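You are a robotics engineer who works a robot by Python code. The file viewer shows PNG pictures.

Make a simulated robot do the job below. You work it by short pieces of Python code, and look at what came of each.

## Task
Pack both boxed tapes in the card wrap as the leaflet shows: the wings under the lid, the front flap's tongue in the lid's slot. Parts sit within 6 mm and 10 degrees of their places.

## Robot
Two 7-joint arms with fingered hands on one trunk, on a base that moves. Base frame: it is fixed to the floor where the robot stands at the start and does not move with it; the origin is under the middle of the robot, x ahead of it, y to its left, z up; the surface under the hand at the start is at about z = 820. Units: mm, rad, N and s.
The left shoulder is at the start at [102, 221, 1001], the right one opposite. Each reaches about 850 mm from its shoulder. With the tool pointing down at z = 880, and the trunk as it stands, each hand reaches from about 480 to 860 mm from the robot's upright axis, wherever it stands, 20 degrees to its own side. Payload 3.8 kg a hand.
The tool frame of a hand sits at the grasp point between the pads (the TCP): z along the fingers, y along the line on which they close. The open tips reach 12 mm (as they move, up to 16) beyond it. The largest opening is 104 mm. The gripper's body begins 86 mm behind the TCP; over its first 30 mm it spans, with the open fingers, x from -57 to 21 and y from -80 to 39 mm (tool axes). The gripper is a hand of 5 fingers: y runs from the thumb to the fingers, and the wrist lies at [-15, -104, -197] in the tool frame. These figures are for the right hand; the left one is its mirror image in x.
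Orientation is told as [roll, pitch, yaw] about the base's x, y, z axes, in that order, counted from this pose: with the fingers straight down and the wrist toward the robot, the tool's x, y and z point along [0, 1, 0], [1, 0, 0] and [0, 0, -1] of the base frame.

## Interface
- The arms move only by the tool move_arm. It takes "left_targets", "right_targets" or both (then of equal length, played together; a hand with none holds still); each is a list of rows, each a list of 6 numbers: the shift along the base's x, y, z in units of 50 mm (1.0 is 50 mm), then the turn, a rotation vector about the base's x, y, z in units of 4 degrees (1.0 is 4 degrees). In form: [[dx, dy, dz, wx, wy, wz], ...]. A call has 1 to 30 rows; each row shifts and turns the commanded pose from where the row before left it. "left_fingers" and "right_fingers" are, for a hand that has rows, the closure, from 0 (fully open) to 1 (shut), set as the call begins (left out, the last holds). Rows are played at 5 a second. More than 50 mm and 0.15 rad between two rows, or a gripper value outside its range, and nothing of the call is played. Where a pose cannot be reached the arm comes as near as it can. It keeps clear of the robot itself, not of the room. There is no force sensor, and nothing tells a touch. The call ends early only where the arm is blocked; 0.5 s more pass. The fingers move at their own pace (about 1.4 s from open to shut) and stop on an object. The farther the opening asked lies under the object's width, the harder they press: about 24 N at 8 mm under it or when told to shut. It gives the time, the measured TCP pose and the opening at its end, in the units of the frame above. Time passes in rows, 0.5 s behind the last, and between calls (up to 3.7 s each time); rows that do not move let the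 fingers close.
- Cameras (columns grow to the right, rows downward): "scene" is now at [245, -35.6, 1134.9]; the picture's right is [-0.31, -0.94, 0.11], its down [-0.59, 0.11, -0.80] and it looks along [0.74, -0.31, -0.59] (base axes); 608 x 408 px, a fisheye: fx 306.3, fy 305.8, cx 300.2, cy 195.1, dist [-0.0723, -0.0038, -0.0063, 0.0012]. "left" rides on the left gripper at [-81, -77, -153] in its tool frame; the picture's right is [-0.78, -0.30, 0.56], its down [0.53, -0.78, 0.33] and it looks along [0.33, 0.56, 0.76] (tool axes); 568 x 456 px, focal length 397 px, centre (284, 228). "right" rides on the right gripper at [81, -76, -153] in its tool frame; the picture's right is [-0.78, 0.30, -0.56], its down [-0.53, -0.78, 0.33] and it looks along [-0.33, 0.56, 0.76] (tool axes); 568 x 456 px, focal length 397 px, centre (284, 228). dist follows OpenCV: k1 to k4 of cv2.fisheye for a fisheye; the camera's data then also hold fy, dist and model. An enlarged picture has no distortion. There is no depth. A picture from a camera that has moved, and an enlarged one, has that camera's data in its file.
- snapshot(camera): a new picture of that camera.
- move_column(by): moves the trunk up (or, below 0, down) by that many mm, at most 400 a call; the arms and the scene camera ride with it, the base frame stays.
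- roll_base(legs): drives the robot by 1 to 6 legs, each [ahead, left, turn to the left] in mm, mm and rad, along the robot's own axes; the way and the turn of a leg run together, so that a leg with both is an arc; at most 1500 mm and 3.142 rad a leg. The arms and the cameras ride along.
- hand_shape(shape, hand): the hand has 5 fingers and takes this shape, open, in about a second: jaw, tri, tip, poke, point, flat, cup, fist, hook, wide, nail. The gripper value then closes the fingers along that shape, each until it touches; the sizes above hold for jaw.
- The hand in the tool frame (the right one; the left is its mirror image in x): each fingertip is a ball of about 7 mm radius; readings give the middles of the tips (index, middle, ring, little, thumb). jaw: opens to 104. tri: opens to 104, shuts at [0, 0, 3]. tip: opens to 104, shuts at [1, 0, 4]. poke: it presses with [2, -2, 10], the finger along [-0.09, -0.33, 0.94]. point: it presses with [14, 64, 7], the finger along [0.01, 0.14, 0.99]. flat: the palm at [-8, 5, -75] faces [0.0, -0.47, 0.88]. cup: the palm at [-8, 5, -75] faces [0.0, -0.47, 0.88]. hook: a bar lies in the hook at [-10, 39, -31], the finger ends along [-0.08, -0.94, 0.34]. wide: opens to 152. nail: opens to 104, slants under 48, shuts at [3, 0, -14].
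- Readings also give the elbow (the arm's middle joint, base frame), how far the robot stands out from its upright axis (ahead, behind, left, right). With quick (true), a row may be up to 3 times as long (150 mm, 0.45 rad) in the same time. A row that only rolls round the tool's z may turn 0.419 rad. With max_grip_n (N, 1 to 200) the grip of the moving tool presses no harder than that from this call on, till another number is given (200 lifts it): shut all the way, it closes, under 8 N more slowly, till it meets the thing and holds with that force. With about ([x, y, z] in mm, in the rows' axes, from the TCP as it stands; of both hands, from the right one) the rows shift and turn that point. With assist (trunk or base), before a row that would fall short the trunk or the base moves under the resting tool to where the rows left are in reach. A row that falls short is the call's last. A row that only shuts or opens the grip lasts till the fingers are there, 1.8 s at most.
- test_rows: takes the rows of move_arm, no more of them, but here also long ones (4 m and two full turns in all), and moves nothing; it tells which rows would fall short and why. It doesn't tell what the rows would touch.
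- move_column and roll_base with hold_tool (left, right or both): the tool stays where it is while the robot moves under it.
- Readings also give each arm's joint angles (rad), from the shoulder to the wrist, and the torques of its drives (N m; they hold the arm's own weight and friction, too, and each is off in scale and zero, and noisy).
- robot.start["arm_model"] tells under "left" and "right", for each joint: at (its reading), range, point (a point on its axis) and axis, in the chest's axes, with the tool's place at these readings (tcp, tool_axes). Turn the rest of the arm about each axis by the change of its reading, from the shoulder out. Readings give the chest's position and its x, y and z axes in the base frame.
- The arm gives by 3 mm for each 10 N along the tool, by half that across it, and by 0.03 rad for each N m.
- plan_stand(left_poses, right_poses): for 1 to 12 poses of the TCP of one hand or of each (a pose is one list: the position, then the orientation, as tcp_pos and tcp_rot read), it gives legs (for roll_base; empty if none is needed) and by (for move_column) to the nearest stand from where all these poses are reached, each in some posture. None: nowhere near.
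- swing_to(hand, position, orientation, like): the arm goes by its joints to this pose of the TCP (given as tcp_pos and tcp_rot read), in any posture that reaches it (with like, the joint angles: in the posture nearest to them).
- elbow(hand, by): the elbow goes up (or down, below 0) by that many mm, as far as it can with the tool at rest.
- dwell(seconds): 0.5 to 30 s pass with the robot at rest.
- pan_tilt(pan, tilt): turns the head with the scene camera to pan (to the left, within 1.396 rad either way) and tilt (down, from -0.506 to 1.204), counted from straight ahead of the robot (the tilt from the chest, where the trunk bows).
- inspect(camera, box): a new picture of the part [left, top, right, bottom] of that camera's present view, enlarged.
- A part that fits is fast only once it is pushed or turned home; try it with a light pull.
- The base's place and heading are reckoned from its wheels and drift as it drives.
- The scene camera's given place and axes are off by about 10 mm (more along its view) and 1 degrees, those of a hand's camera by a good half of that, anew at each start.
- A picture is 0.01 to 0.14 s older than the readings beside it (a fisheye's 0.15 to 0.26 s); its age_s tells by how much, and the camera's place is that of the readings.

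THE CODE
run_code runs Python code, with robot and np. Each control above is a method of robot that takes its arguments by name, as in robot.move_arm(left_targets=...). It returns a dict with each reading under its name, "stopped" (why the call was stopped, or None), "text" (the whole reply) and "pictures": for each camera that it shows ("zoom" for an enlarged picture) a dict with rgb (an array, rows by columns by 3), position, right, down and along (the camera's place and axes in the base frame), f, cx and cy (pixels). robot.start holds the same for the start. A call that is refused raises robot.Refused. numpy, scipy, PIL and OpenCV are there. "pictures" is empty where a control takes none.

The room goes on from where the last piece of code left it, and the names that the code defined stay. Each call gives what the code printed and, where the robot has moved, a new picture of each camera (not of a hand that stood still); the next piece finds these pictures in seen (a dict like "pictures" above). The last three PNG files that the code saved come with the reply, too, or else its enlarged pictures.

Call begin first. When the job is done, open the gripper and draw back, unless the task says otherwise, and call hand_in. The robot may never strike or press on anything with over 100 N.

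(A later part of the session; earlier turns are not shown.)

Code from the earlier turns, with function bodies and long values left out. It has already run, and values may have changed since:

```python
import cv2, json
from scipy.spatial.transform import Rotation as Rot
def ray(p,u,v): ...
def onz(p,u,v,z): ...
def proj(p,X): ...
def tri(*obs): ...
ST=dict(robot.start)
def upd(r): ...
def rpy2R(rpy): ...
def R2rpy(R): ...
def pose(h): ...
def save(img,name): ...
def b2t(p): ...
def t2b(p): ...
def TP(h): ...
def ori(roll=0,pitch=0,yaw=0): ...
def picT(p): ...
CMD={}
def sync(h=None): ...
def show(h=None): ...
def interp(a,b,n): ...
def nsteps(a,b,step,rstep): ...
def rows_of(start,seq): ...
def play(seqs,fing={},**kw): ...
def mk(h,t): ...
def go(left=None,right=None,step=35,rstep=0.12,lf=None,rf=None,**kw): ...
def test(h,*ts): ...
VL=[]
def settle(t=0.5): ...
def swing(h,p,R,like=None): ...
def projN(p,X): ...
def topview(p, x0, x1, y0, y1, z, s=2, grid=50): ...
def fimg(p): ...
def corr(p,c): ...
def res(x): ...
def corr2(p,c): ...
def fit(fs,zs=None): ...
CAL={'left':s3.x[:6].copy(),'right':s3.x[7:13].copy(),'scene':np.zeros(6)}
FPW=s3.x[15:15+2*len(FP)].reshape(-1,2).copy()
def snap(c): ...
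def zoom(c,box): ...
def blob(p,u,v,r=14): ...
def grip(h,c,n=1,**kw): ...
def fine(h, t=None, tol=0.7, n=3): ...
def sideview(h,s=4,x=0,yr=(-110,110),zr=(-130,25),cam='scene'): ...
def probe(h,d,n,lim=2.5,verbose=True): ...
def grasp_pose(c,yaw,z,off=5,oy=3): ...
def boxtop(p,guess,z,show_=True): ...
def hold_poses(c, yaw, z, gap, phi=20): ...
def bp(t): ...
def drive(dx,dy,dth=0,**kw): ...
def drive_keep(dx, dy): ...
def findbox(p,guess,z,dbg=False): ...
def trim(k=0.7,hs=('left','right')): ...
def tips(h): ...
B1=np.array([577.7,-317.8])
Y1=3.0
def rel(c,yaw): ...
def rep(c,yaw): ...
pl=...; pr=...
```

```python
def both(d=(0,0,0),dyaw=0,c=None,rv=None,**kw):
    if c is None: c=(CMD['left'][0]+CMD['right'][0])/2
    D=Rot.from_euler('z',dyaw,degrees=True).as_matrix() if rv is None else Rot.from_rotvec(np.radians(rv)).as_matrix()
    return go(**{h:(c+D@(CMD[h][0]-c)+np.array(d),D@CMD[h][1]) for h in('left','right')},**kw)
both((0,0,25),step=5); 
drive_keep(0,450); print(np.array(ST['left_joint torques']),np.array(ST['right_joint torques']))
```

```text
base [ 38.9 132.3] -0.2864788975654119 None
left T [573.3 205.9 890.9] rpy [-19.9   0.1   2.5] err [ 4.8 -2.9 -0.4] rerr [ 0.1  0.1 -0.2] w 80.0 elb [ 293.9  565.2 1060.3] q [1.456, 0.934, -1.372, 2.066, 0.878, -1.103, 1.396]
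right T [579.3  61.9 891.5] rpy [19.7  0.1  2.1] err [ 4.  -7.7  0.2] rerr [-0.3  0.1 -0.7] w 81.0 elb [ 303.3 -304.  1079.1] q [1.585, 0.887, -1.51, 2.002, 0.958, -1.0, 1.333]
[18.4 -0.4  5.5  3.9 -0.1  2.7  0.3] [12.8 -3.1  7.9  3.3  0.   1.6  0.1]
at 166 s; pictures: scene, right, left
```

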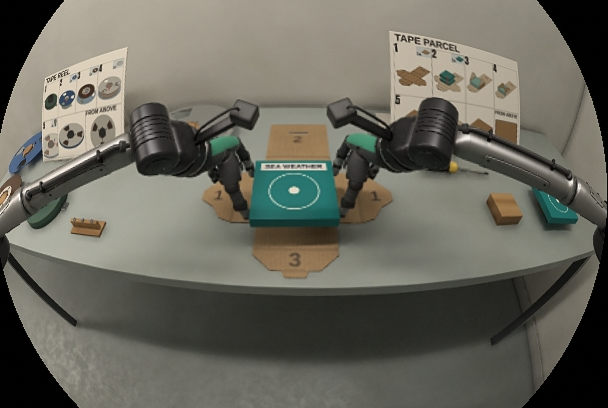

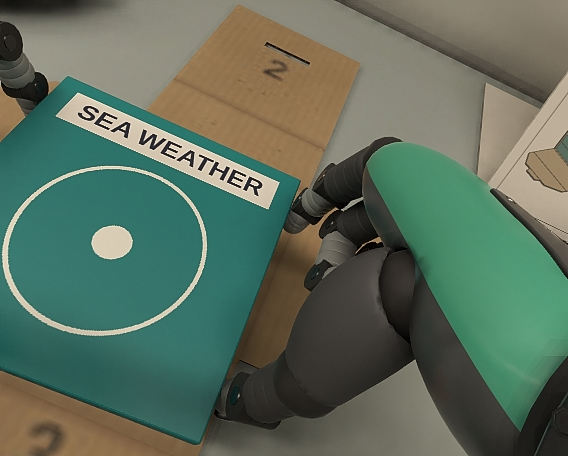

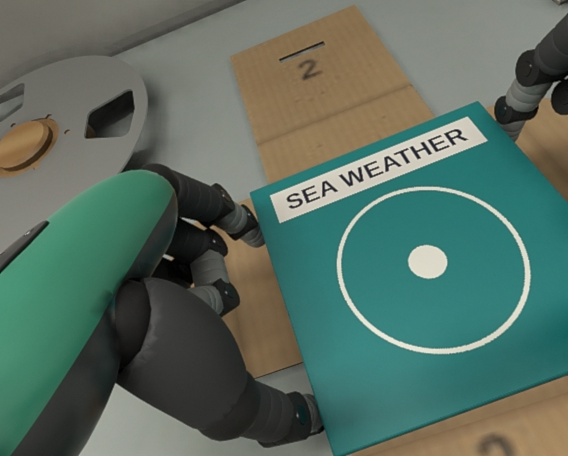

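```python
def trim_common():
    e=np.mean([TP(h)[0]-CMD[h][0] for h in CMD],0)
    for h in CMD: CMD[h]=(CMD[h][0]+e,CMD[h][1])
trim_common()
REFV=corr(VL[6],CAL['left'])
def fimg2(p,x0,x1,y0,y1,z=822.5):
    im=topview(p,x0,x1,y0,y1,z,s=2,grid=0).astype(np.float32)
    f=(im[...,0]-im[...,2])/(im.sum(2)+30)*10
    return f.astype(np.float32),im
REF,REFIM=fimg2(REFV,400,940,-120,400)
def matchfeat(p,idx=range(len(FPW)),m=30,thr=0.9,shift=(0,0)):
    f,im=fimg2(p,400+shift[0],940+shift[0],-120+shift[1],400+shift[1]); out={}
    for j in idx:
        x,y=FPW[j]; u=int(round((400-y)*2));v=int(round((940-x)*2));h=24
        T=REF[v-h:v+h+1,u-h:u+h+1]; W=f[v-h-m:v+h+m+1,u-h-m:u+h+m+1]
        c=cv2.matchTemplate(W,T,cv2.TM_CCOEFF_NORMED); b,a=np.unravel_index(c.argmax(),c.shape)
        if c.max()<thr or min(a,b)==0 or max(a,b)==2*m: continue
        if not (im[v+b-m-h:v+b-m+h,u+a-m-h:u+a-m+h].sum(2)>0).all(): continue
        da=0.5*(c[b,a-1]-c[b,a+1])/(c[b,a-1]-2*c[b,a]+c[b,a+1]); db=0.5*(c[b-1,a]-c[b+1,a])/(c[b-1,a]-2*c[b,a]+c[b+1,a])
        out[j]=(np.array([-(b+db-m)/2+shift[0],-(a+da-m)/2+shift[1]]),round(float(c.max()),2))
    return out
mr=matchfeat(REFV); 
pl=snap('left');pr=snap('right')
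print(matchfeat(pl)); print(matchfeat(pr))
D=tri((pl,*blob(pl,428,261,32)),(pr,*blob(pr,112,242,32))); print(D)
print(findbox(pl,D[0][:2]+[8,0],D[0][2]),findbox(pr,D[0][:2]+[8,0],D[0][2]))
save(np.hstack([topview(p,460,920,-20,280,822.5) for p in(REFV,pl,pr)]),'a.png')
```

```text
{0: (array([-3. , -6.2]), 1.0)}
{1: (array([-3.9, -3.4]), 1.0)}
(array([567.7, 131.8, 899.6]), [0.2, 0.2])
(array([575.6, 132. ]), np.float64(1.1128977151420991)) (array([576., 132.]), np.float64(1.1823549629251222))
at 166 s; pictures: a.png
```

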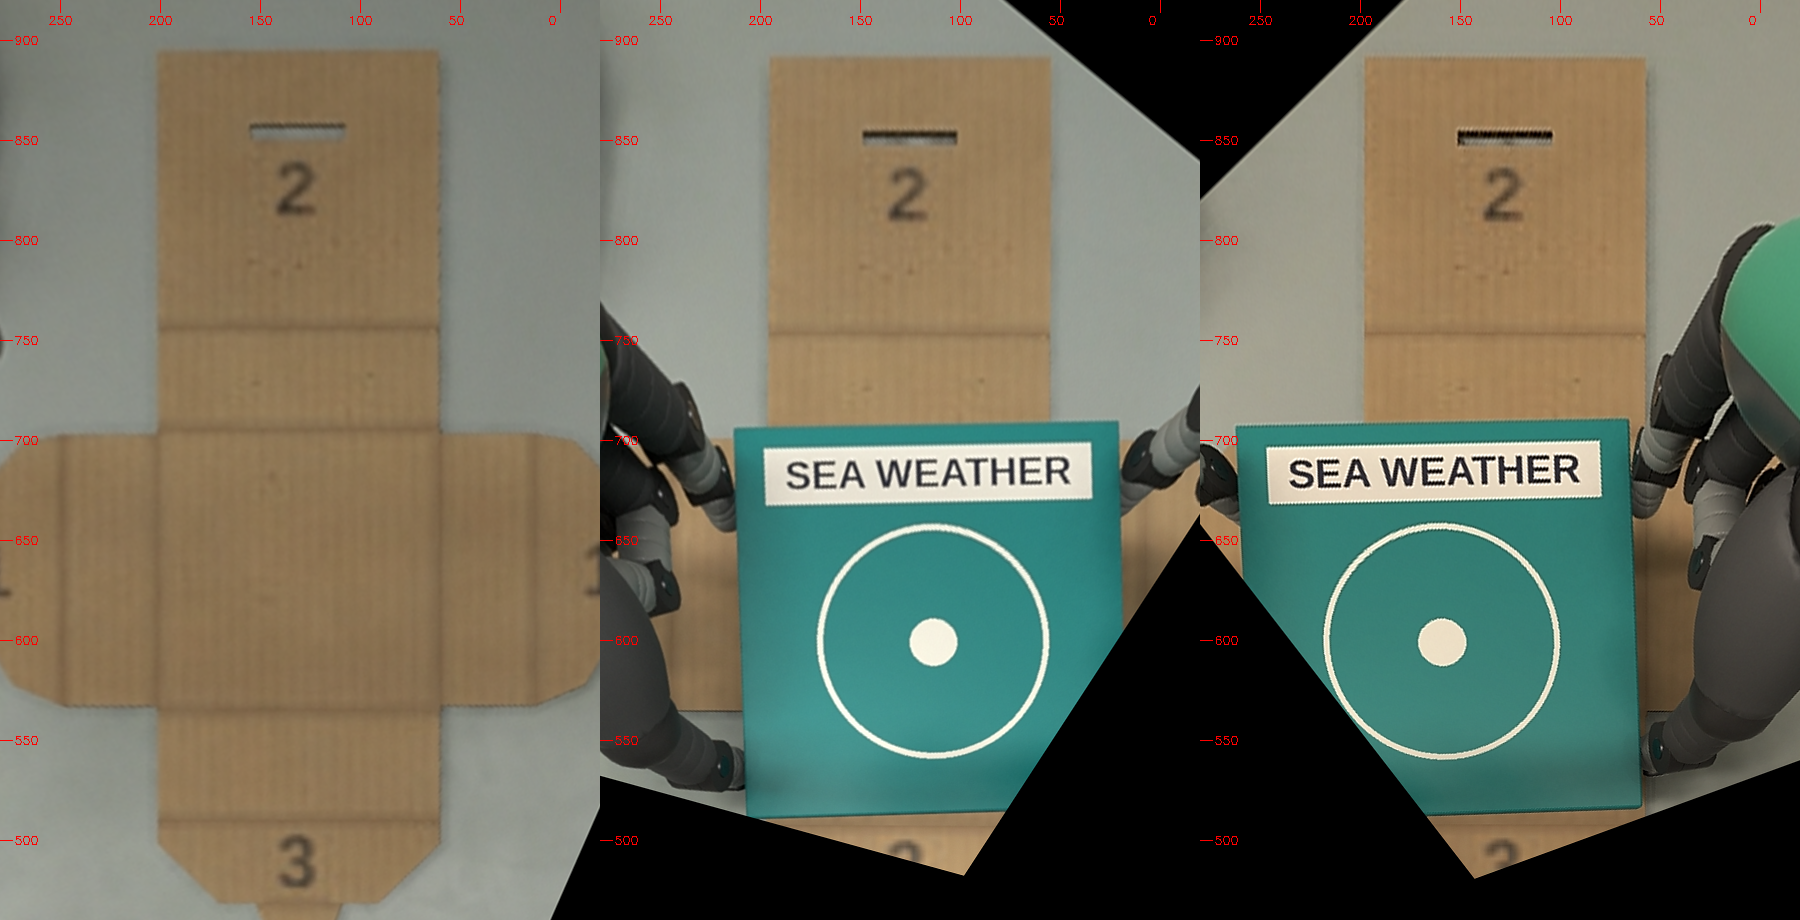

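```python
both((633.2-575.8,127-132,0),dyaw=-1.1,step=8); both((0,0,-47),step=6); settle()
def heldbox():
    global pl,pr
    pl=snap('left');pr=snap('right')
    c=(TP('left')[0]+TP('right')[0])/2+[-8,0,8]
    D=tri(*[(p,*blob(p,*blob_i(p,c),32)) for p in(pl,pr)])
    a=findbox(pl,D[0][:2]+[8,0],D[0][2]);b=findbox(pr,D[0][:2]+[8,0],D[0][2]); print('box',D,a,b)
    return D[0],a,b
def blob_i(p,c):
    uv=projN(p,c).astype(int); u,v=blob(p,uv[0],uv[1],40); return int(u),int(v)
D=heldbox(); print(matchfeat(pl),matchfeat(pr))
zb=D[0][2]
save(np.hstack([topview(p,540,800,20,240,822.5,s=3,grid=20) for p in(pl,pr)]),'a.png'); show()
```

```text
box (array([625.4, 125.3, 850.3]), [0.6, 0.6]) (array([634.2, 125.3]), np.float64(0.11503945607616889)) (array([632.9, 125.2]), np.float64(0.18163891129738152))
{0: (array([-1.6, -4.9]), 0.99)} {1: (array([-5.9, -3.1]), 0.99)}
left T [630.9 199.2 844.8] rpy [-19.7   0.    1.5] err [-0.7  0.6  0.6] rerr [ 0.3  0.  -0.1] w 80.2 elb [ 321.6  536.4 1042.2] q [1.407, 0.794, -1.407, 1.787, 0.857, -0.963, 1.283]
right T [634.1  55.7 843.7] rpy [19.6  0.1  1.2] err [-1.5 -3.6 -0.5] rerr [-0.4  0.  -0.5] w 81.1 elb [ 323.2 -280.8 1062.8] q [1.518, 0.775, -1.538, 1.742, 0.941, -0.876, 1.243]
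at 170 s; pictures: scene, right, left, a.png
```

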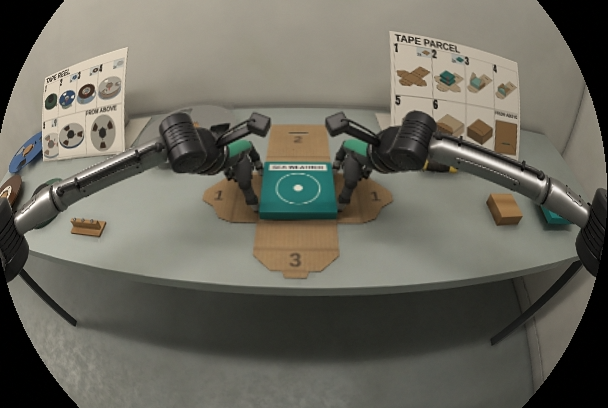

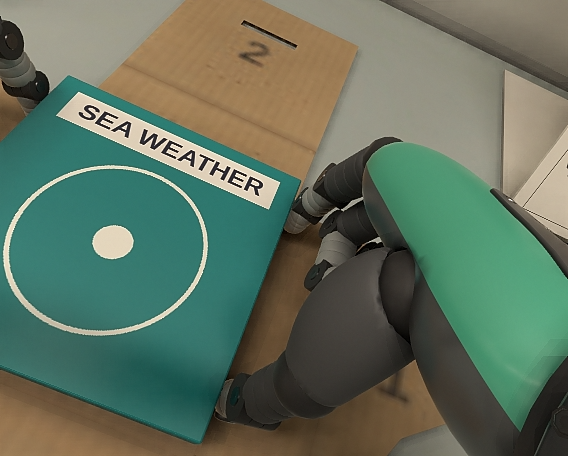

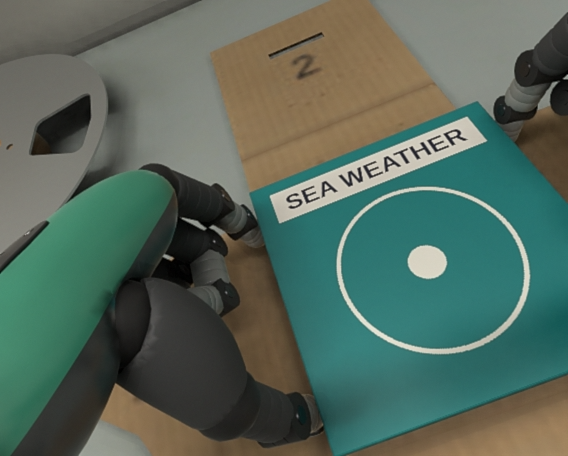

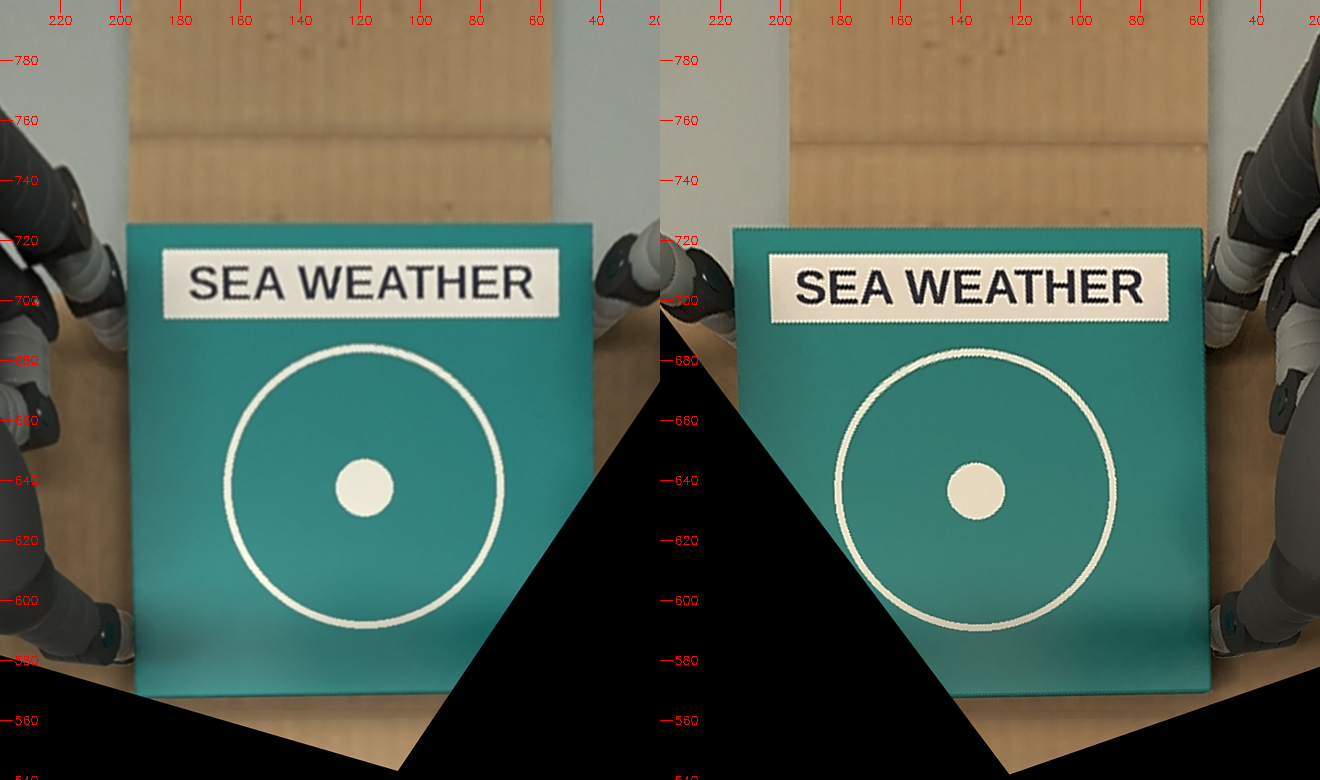

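```python
both((-0.3,1.5,-5),step=2); D=heldbox()
both((0,0,-3.5),step=1.5); D=heldbox(); show()
def spread(d,**kw):
    u=CMD['left'][0]-CMD['right'][0]; u/=np.linalg.norm(u)
    go(left=CMD['left'][0]+u*d,right=CMD['right'][0]-u*d,**kw)
```

```text
box (array([626.6, 127. , 843.1]), [0.4, 0.4]) (array([635.2, 127. ]), np.float64(0.45668786187574456)) (array([634.2, 127. ]), np.float64(0.5149286826218513))
box (array([625.4, 127.4, 845.5]), [0.9, 0.9]) (array([634.4, 127.5]), np.float64(1.0015291900979404)) (array([632.5, 127.5]), np.float64(1.059222606508233))
left T [630.2 202.3 836.4] rpy [-19.7   0.1   1.5] err [-1.1  2.3  0.7] rerr [ 0.3  0.1 -0.1] w 80.2 elb [ 313.2  534.2 1041.8] q [1.393, 0.796, -1.41, 1.778, 0.848, -0.948, 1.279]
right T [634.4  56.8 836.7] rpy [19.7  0.1  1.2] err [-1.  -3.9  1. ] rerr [-0.4  0.1 -0.5] w 81.2 elb [ 324.1 -279.3 1059.6] q [1.503, 0.766, -1.539, 1.731, 0.925, -0.864, 1.248]
at 172 s; pictures: scene, right, left
```

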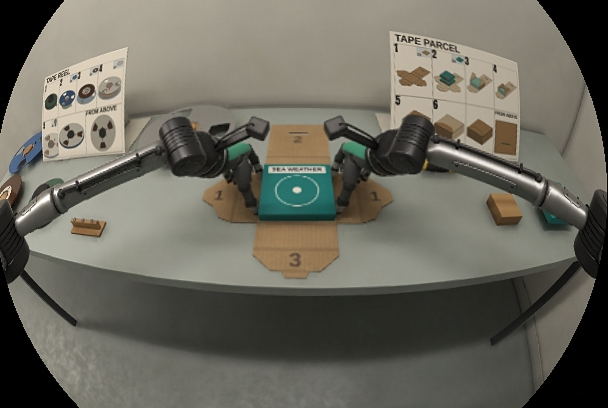

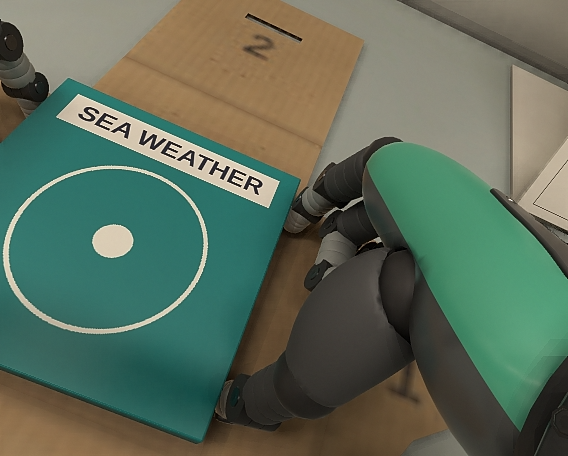

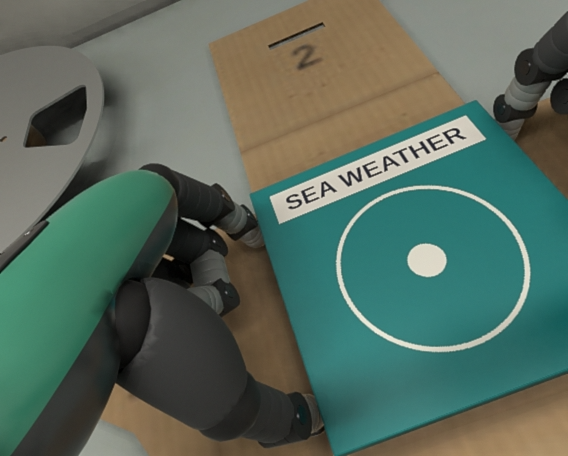

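```python
both((0,-0.3,0.5),dyaw=-0.9); D=heldbox()
both((0,0,-1.5)); spread(6,step=2); spread(8,step=4); both((0,0,60),step=12); trim(); both((-30,0,60)); settle()
pl=snap('left');pr=snap('right'); print(findbox(pl,[633,127],842),findbox(pr,[633,127],842)); print(matchfeat(pl),matchfeat(pr))
save(np.hstack([topview(p,460,920,-20,280,822.5) for p in(pl,pr)]),'a.png')
```

```text
box (array([627.1, 127.9, 839.5]), [0.5, 0.5]) (array([635.8, 127.9]), np.float64(0.2593061129741882)) (array([634.7, 127.9]), np.float64(0.30642466646617733))
(array([634. , 127.8]), np.float64(0.31155628713131617)) (array([633.2, 126.7]), np.float64(0.422999022520366))
{0: (array([-1.8, -5.3]), 1.0), 1: (array([-3.2, -5.4]), 1.0), 14: (array([-0., -7.]), 0.94), 15: (array([-4.5, -3.8]), 1.0), 18: (array([-3.1, -7.1]), 0.97)} {0: (array([-4.5, -6.5]), 0.99), 1: (array([-5.7, -5.8]), 1.0), 14: (array([-2.8, -4.8]), 0.99)}
at 179 s; pictures: scene, right, left, a.png
```

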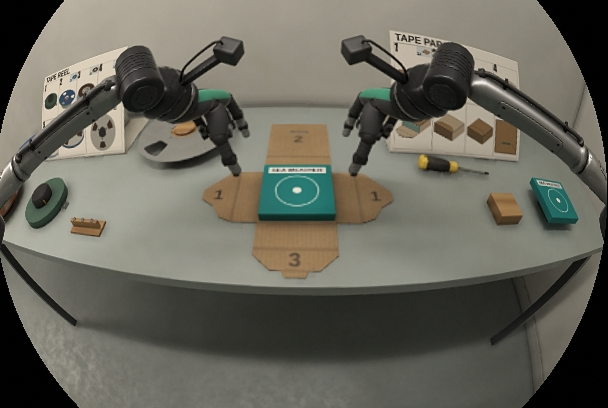

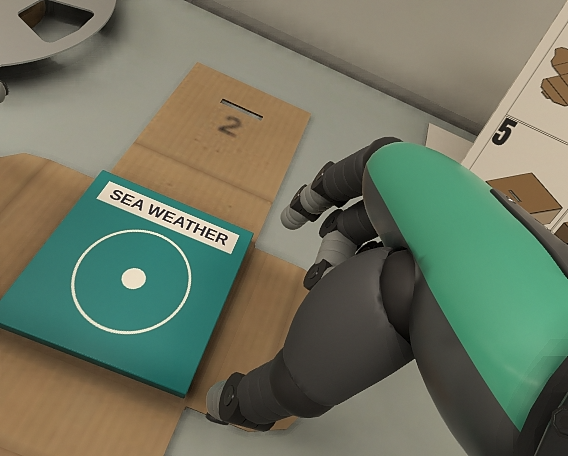

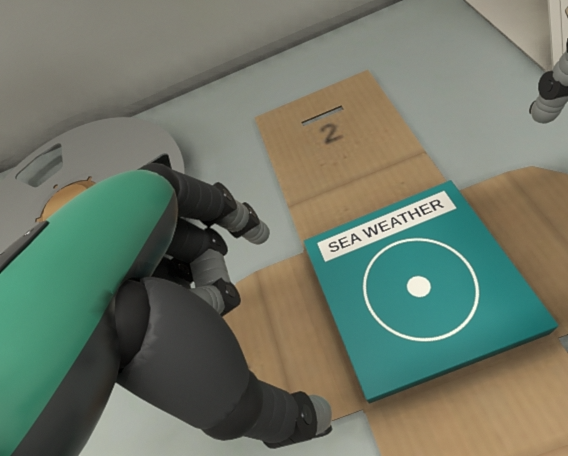

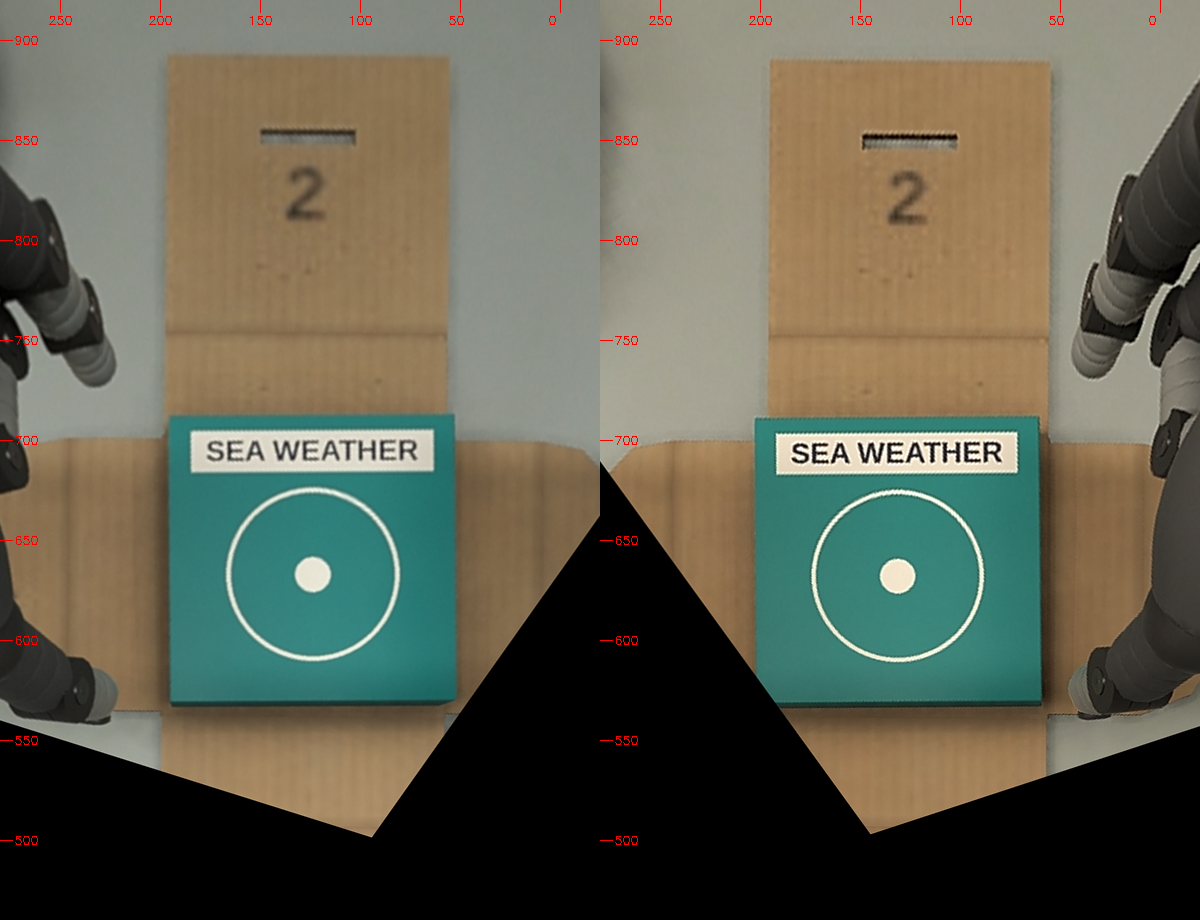

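```python
both((-20,0,10)); drive_keep(0,-560); trim(1.0)
B2=np.array([585.5,-507]); Y2=-5.3
go(**hold_poses(B2,Y2,950,20)); settle(); trim()
pl=snap('left');pr=snap('right'); a=findbox(pl,B2,867.2);b=findbox(pr,B2,867.2); print(a,b); show(); print(ST['stands out'])
```

```text
base [  31.7 -417.3] -1.1459155902616442 None
left T [ 571.4 -332.5  967.4] rpy [-20.   -0.1   0. ] err [-4.6  9.8  2.5] rerr [0.  0.1 0.3] w 82.2 elb [ 288.9   19.3 1090.6] q [1.588, 0.955, -1.293, 2.04, 1.096, -1.173, 1.258]
right T [ 572.4 -505.8  966. ] rpy [19.5 -0.2  0. ] err [-2.6  5.9  0.6] rerr [-0.2  0.   0.4] w 83.4 elb [ 285.8 -858.7 1109. ] q [1.691, 0.92, -1.408, 2.011, 1.124, -1.124, 1.271]
(array([ 576.8, -506.4]), np.float64(-5.587675457385626)) (array([ 578.2, -504.9]), np.float64(-5.5794386814047225))
left T [ 595.6 -418.6  950.8] rpy [-19.9  -0.3  -5.4] err [ 0.6  0.2 -0.7] rerr [ 0.  -0.1 -0. ] w 82.2 elb [ 341.1  -42.4 1084. ] q [1.59, 0.672, -1.34, 1.845, 1.031, -1.154, 1.251]
right T [ 579.7 -595.3  951.7] rpy [20.1 -0.2 -5.3] err [ 0.7 -0.1 -0.5] rerr [ 0.  -0.1 -0. ] w 83.4 elb [ 232.6 -899.9 1103.1] q [1.621, 1.148, -1.377, 2.03, 1.161, -1.044, 1.161]
[621.0, 380.0, 450.0, 546.0]
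at 186 s; pictures: scene, right, left
```

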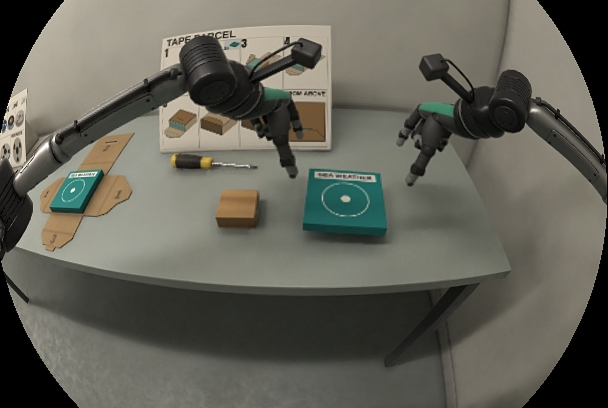

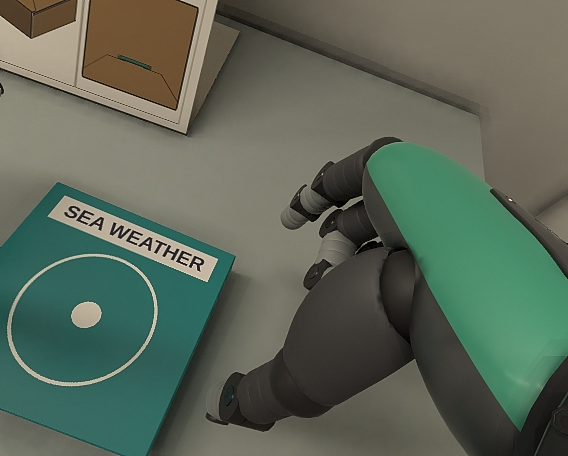

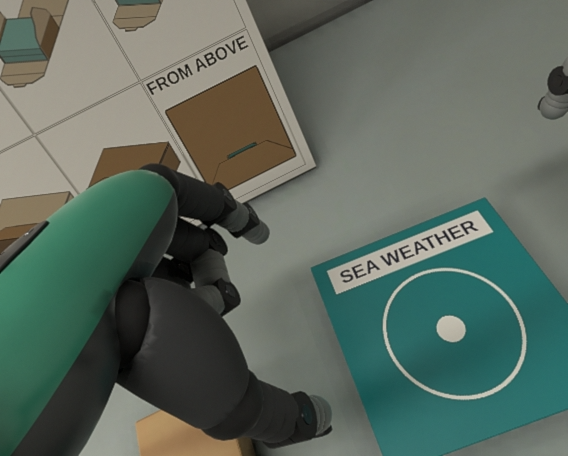

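```python
B2=np.array([577.5,-505.6]); Y2=-5.6
go(**hold_poses(B2,Y2,900,16),step=15); trim(0.5)
go(**hold_poses(B2,Y2,858,16),step=8); trim(0.5); rep(B2,Y2)
for gap in(9,6,4,2):
    go(**hold_poses(B2,Y2,858,gap),step=2); rep(B2,Y2)
settle(3); rep(B2,Y2)
go(**hold_poses(B2,Y2,868,2),step=3); settle(2); rep(B2,Y2); D=heldbox()
```

```text
[ 49.7  82.1 856.4 -48.2  82.1 857.9] [ 48.4 -81.9 856.7 -51.  -82.9 857.7] [array([0.2, 0.2]), array([ 0.1, -0.7])] [array([ 0.2, -0.5, -0.2]), array([-0.4,  0.4, -0.1])]
    [20.6  1.5  5.5  2.4 -0.3  0.9  0. ] [11.2  1.7  7.2  1.8 -0.4  0.5 -0. ]
[ 49.5  76.4 857.4 -48.4  76.9 858.5] [ 49.  -75.7 857.3 -50.4 -76.7 858.3] [array([0.2, 0.2]), array([ 0.1, -0.7])] [array([0.4, 0.5, 0.3]), array([-0.3, -0.1,  0.4])]
    [21.6  0.7  5.7  2.7 -0.5  0.8  0.1] [10.8  1.   7.1  1.6 -0.3  0.6 -0. ]
[ 49.9  73.2 860.2 -49.7  75.3 861.2] [ 49.7 -74.  857.5 -50.3 -73.1 860.2] [array([0.2, 1.6]), array([-2.2, -0.5])] [array([0.7, 0.4, 3. ]), array([0.4, 0.7, 1.2])]
    [21.  -0.1  5.6  3.6 -0.2  1.8  0.2] [11.1 -0.   7.   2.5 -0.2  1.   0. ]
[ 44.   73.2 856.1 -43.5  73.3 857. ] [ 49.5 -72.2 857.4 -49.9 -73.3 859.2] [array([1.7, 1.4]), array([ 0.1, -0.5])] [array([0.9, 1.2, 0.4]), array([ 0.7, -1.6,  0.2])]
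    [19.7 -1.2  5.6  5.1  0.   2.1  0.2] [11.  -1.7  7.1  3.3  0.1  1.4  0.1]
[ 44.   73.8 857.7 -43.4  75.3 856.5] [ 49.7 -72.1 857.1 -49.7 -73.  859.1] [array([2. , 3.9]), array([ 0.1, -0.5])] [array([1.1, 3. , 0.9]), array([ 0.7, -3.4,  0. ])]
    [21.4 -2.4  5.4  4.9  0.2  2.7  0.3] [10.8 -2.2  7.5  4.1  0.   1.9  0.2]
[ 48.4  72.5 856.7 -45.   74.2 856.7] [ 46.2 -73.8 857.1 -45.  -74.  856.9] [array([1.4, 3.2]), array([-1.6, -2.5])] [array([ 2. ,  1.8, -1. ]), array([ 0.8, -3.2,  0.2])]
    [20.6 -1.4  6.   5.1  0.   2.7  0.3] [11.1 -2.   7.3  3.7  0.1  1.8  0.1]
[ 46.9  73.  868.2 -46.5  74.6 868. ] [ 48.6 -71.8 865.9 -45.5 -72.7 867.2] [array([1.4, 3.2]), array([-1.9, -3.1])] [array([0.5, 2.4, 0.4]), array([ 2. , -1. , -0.9])]
    [21.  -1.8  6.   5.2  0.1  2.8  0.3] [11.6 -2.5  8.1  3.8  0.1  1.9  0.1]
box (array([ 570.9, -506.2,  878.8]), [0.1, 0.1]) (array([ 579.1, -507.1]), np.float64(-6.515165192764034)) (array([ 578.9, -507.1]), np.float64(-6.300249561405404))
at 199 s; pictures: scene, right, left
```

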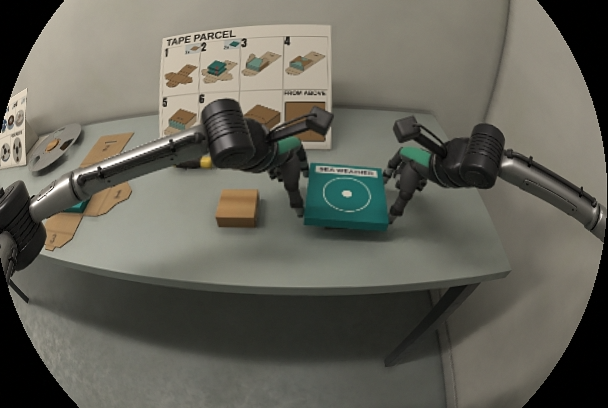

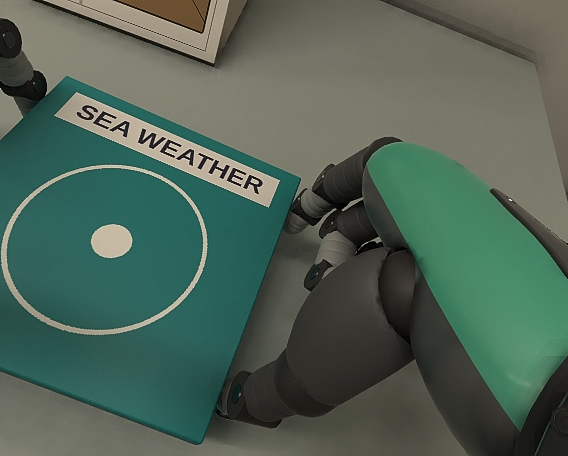

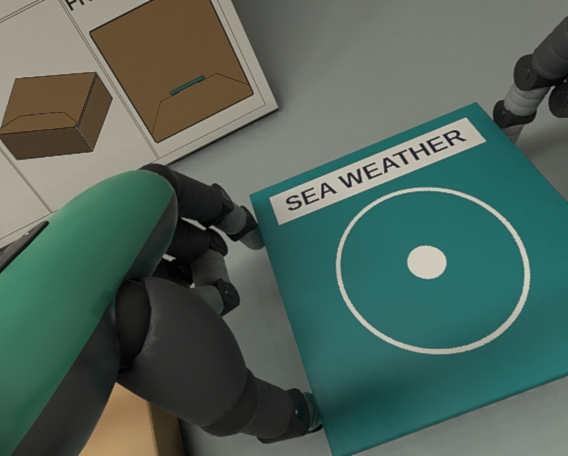

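```python
both((0,0,30),step=5); both((-30,88,0),dyaw=5.5,step=8); rep([549,-419],-0.5)
drive(0,0,0.0) if False else None
drive_keep(10,548); trim_common(); settle(); D=heldbox(); print(matchfeat(pl),matchfeat(pr))
save(np.hstack([topview(p,540,920,-20,280,842) for p in(pl,pr)]),'a.png')
```

```text
[ 43.4  72.1 897.  -52.1  73.9 896.5] [ 48.9 -70.9 895.9 -46.5 -73.5 896.6] [array([0.9, 3.4]), array([-1.6, -3.4])] [array([-1.3,  0.5, -0.7]), array([ 2.2, -2.4, -0.6])]
    [18.4 -1.3  5.2  4.2  0.1  2.8  0.2] [11.7 -3.7  8.   3.7 -0.1  1.9  0.2]
base [ 47.2 110.2] -0.630253574643903 None
left T [560.4 182.2 901.5] rpy [-19.9  -0.1   0.1] err [-2.  -2.5  0.2] rerr [ 0.1 -0.1 -0.3] w 80.8 elb [ 293.3  548.7 1067.1] q [1.471, 0.963, -1.367, 2.124, 0.906, -1.11, 1.379]
right T [560.7  38.9 900.1] rpy [19.7  0.1 -0.1] err [-2.7 -5.3 -1.2] rerr [-0.3  0.1 -0.5] w 82.3 elb [ 295.4 -331.4 1078.9] q [1.566, 0.923, -1.47, 2.094, 0.927, -1.072, 1.403]
box (array([554.2, 108.3, 905.8]), [0.4, 0.4]) (array([562.7, 108.3]), np.float64(-0.11868069296184659)) (array([561.9, 108.2]), np.float64(0.007575498206513255))
{0: (array([ -7.9, -14.1]), 1.0), 1: (array([ -9.9, -14.3]), 1.0), 12: (array([-12.4,   0.1]), 0.91), 18: (array([-10. , -11.9]), 0.91)} {1: (array([-14.4, -13.1]), 1.0)}
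at 207 s; pictures: scene, right, left, a.png
```

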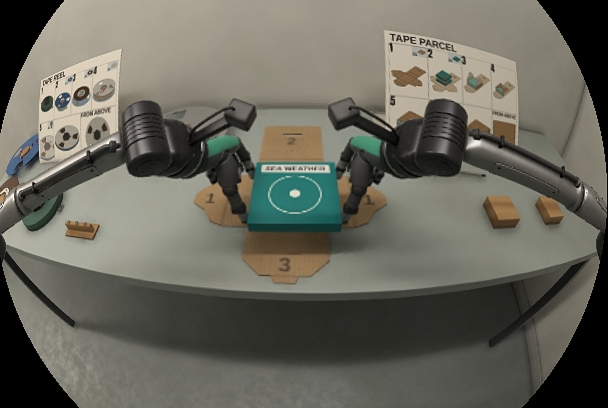

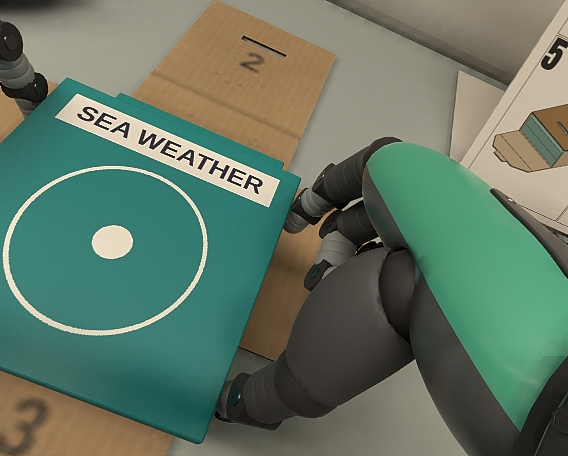

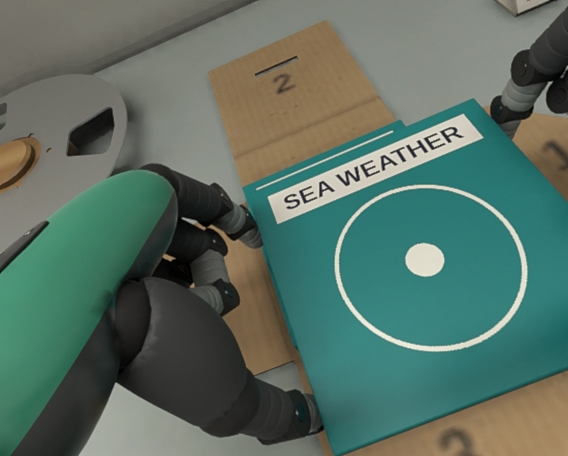

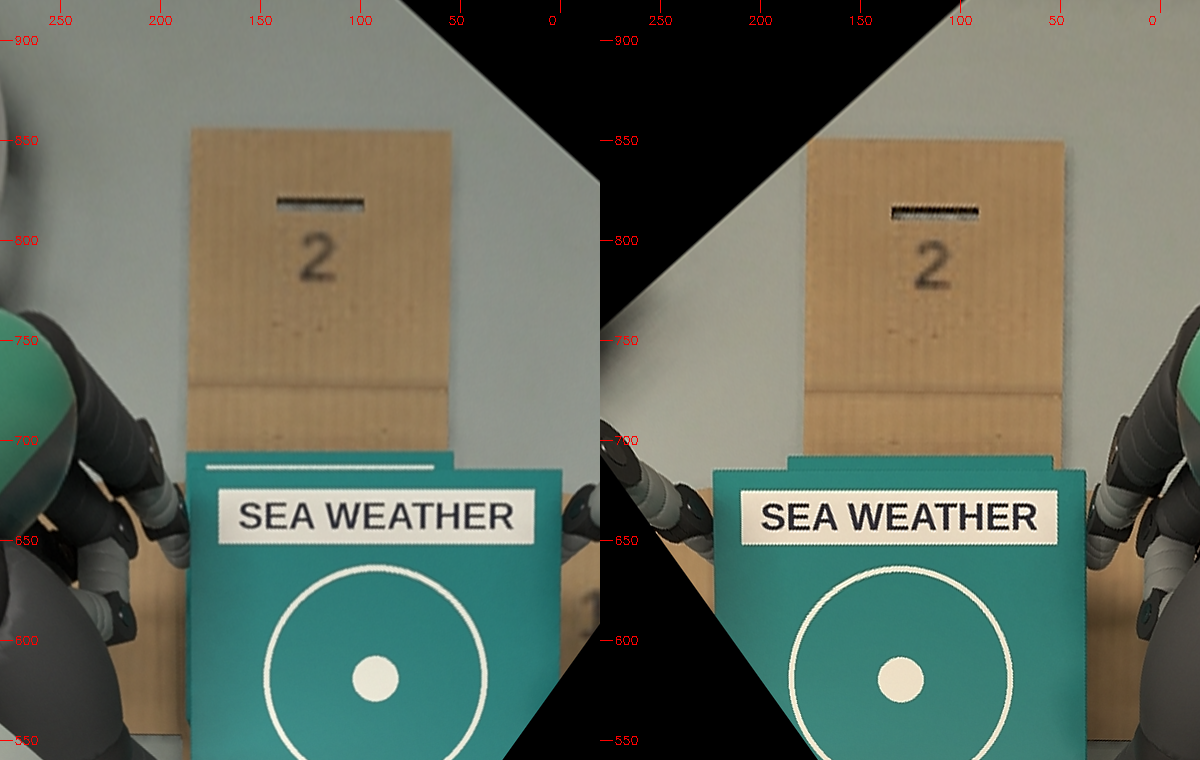

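```python
both((626.2-562.3-20,120-108.3,0),step=8); both((0,0,-40),step=6); settle(); D=heldbox(); show()
save(np.hstack([topview(p,640,760,20,220,842,s=4,grid=10) for p in(pl,pr)]),'a.png')
save(np.hstack([topview(p,640,760,20,220,TP('left')[0][2]+6.5,s=4,grid=10) for p in(pl,pr)]),'b.png')
```

```text
box (array([599.8, 118.7, 864.1]), [1.0, 1.0]) (array([609. , 118.7]), np.float64(0.0882149236014566)) (array([606.9, 118.6]), np.float64(0.2338171734716123))
left T [604.7 192.4 861.7] rpy [-19.7  -0.1   0. ] err [ 0.7 -0.   0.9] rerr [ 0.3 -0.1 -0.4] w 80.8 elb [ 302.9  533.6 1048.9] q [1.401, 0.906, -1.377, 1.936, 0.88, -0.995, 1.279]
right T [605.9  49.1 860.4] rpy [19.9  0.1 -0.1] err [ 1.  -2.9 -0.4] rerr [-0.1  0.1 -0.5] w 82.4 elb [ 320.2 -303.8 1062.3] q [1.517, 0.799, -1.506, 1.883, 0.881, -0.974, 1.358]
at 211 s; pictures: scene, right, left, a.png, b.png
```

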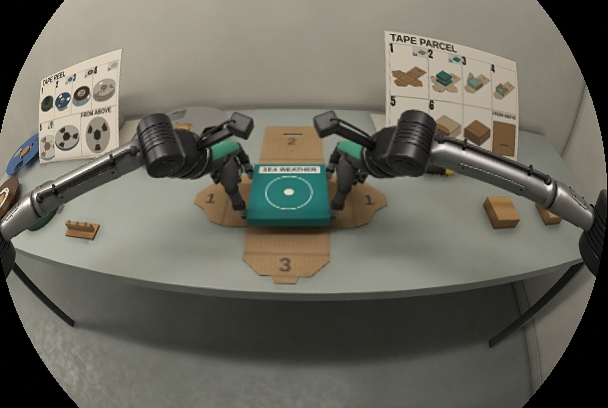

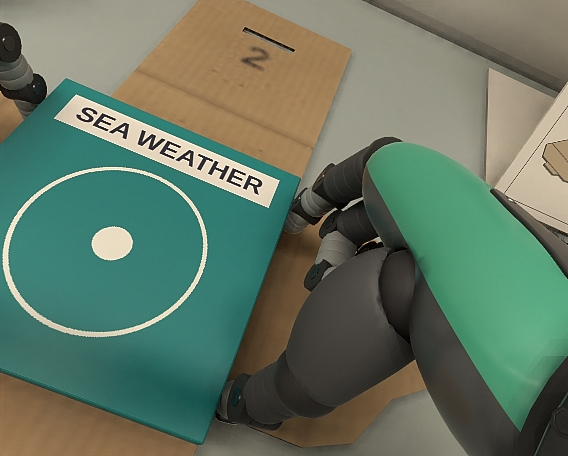

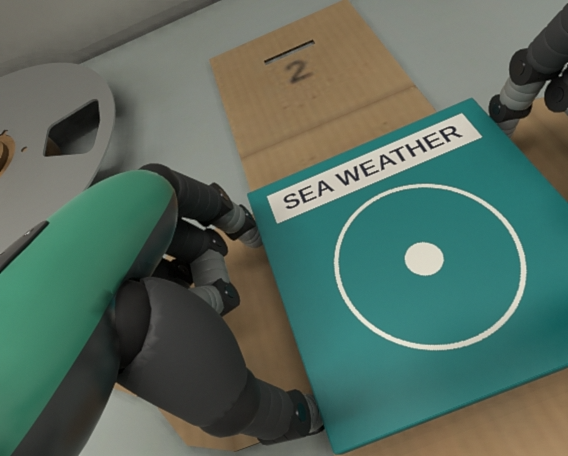

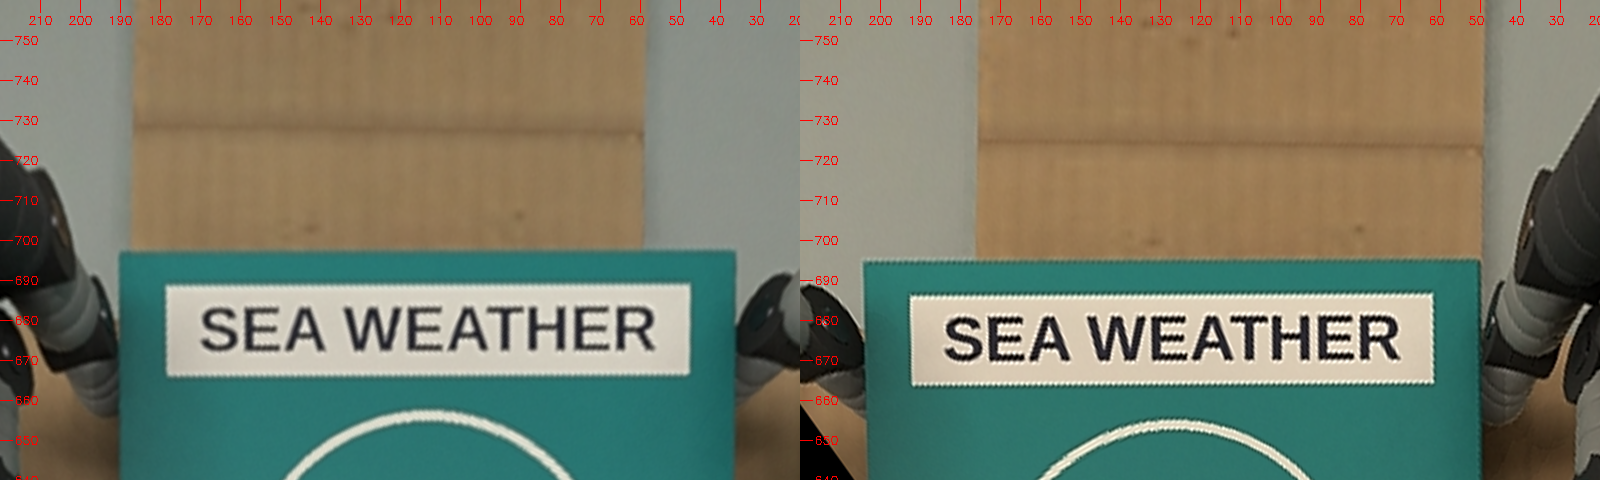

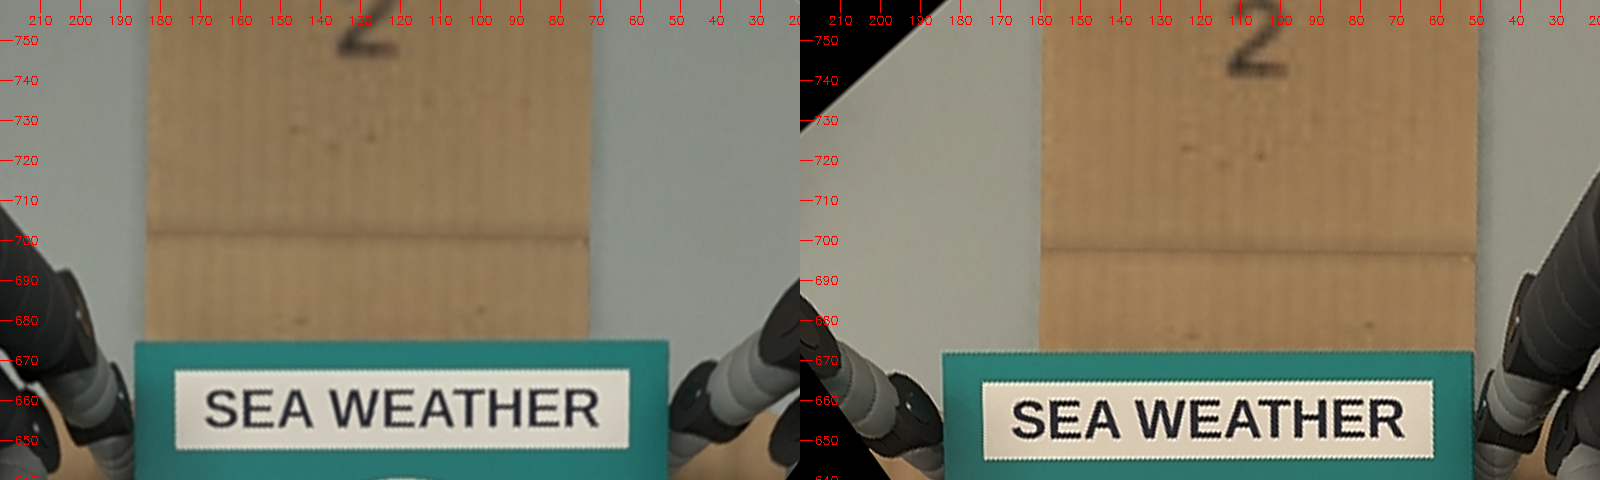

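```python
both((19.7,1.1,0),dyaw=-0.3,step=4); both((0,0,-4.5),step=1.5); settle(); D=heldbox(); show()
zz=TP('left')[0][2]+6.5
print(findbox(pl,[626,120],zz),findbox(pr,[626,120],zz))
ps=snap('scene'); uv=projN(ps,[560,120,842]); z=zoom('scene',[uv[0]-55,uv[1]-35,uv[0]+55,uv[1]+25])
```

```text
box (array([619.1, 119.6, 860.8]), [0.7, 0.7]) (array([628. , 119.6]), np.float64(-0.022488489183258385)) (array([626.5, 119.5]), np.float64(0.08654351370897186))
left T [623.3 192.6 857.9] rpy [-19.8   0.    0. ] err [-0.7 -0.9  1.6] rerr [ 0.2  0.  -0.1] w 80.8 elb [ 314.4  528.8 1048.4] q [1.429, 0.869, -1.4, 1.85, 0.913, -0.96, 1.237]
right T [625.3  50.  857.2] rpy [19.7  0.2 -0.3] err [ 1.1 -3.2  0.9] rerr [-0.3  0.2 -0.4] w 82.2 elb [ 327.6 -294.5 1059.5] q [1.515, 0.757, -1.499, 1.799, 0.902, -0.958, 1.316]
(array([626.5, 120.4]), np.float64(-0.031590021165938544)) (array([625. , 118.3]), np.float64(0.05871928285897051))
at 214 s; pictures: scene, right, left, 370_zoom.png
```

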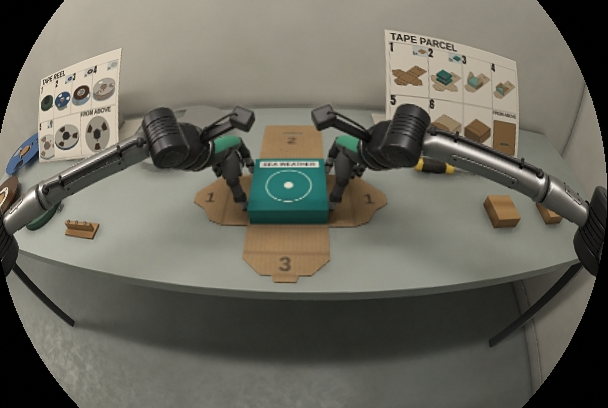

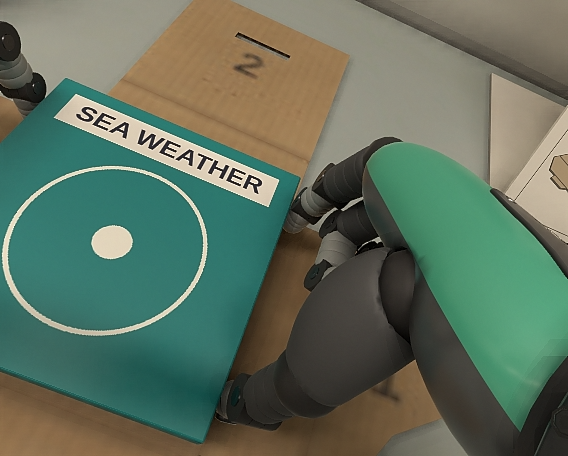

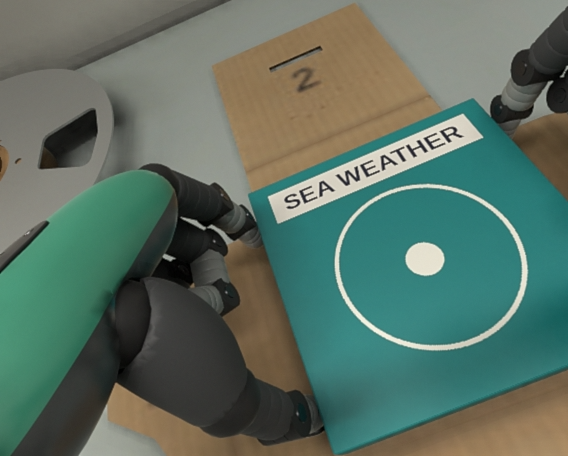

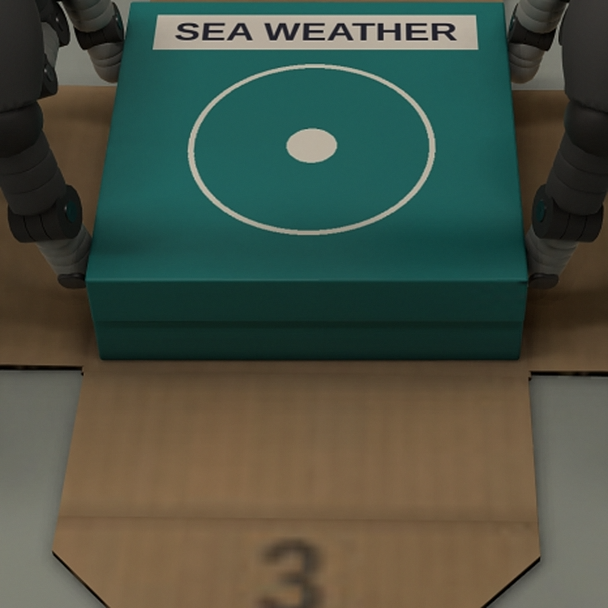

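```python
both((0,0.4,-3),step=1.5); spread(6,step=2); spread(8,step=4); both((0,0,60),step=12); trim(); both((-40,0,60)); spread(30); settle(); trim()
pl=snap('left');pr=snap('right'); print(findbox(pl,[626,120],861.5),findbox(pr,[626,120],861.5)); print(matchfeat(pl,shift=(-10,-12)),matchfeat(pr,shift=(-10,-12)))
save(np.hstack([topview(p,440,920,-80,320,822.5) for p in(pl,pr)]),'a.png')
z=zoom('scene',[uv[0]-55,uv[1]-35,uv[0]+55,uv[1]+25])
```

```text
(array([625. , 122.1]), np.float64(-0.03476643800424926)) (array([625., 121.]), np.float64(0.09468399114970312))
{0: (array([ -9.6, -12.9]), 1.0), 1: (array([-11.9, -12.9]), 1.0), 12: (array([  0.8, -16.1]), 0.98), 14: (array([-8.5, -9.9]), 1.0), 15: (array([-12.7,  -9.9]), 1.0), 16: (array([ 4.4, -0.9]), 0.99), 18: (array([-11.1,  -9.8]), 0.98)} {0: (array([-11.1, -14.6]), 0.99), 1: (array([-13. , -14.2]), 1.0), 15: (array([-12.9, -11.2]), 1.0), 19: (array([-11.7, -13.6]), 0.9)}
at 222 s; pictures: scene, right, left, a.png
```

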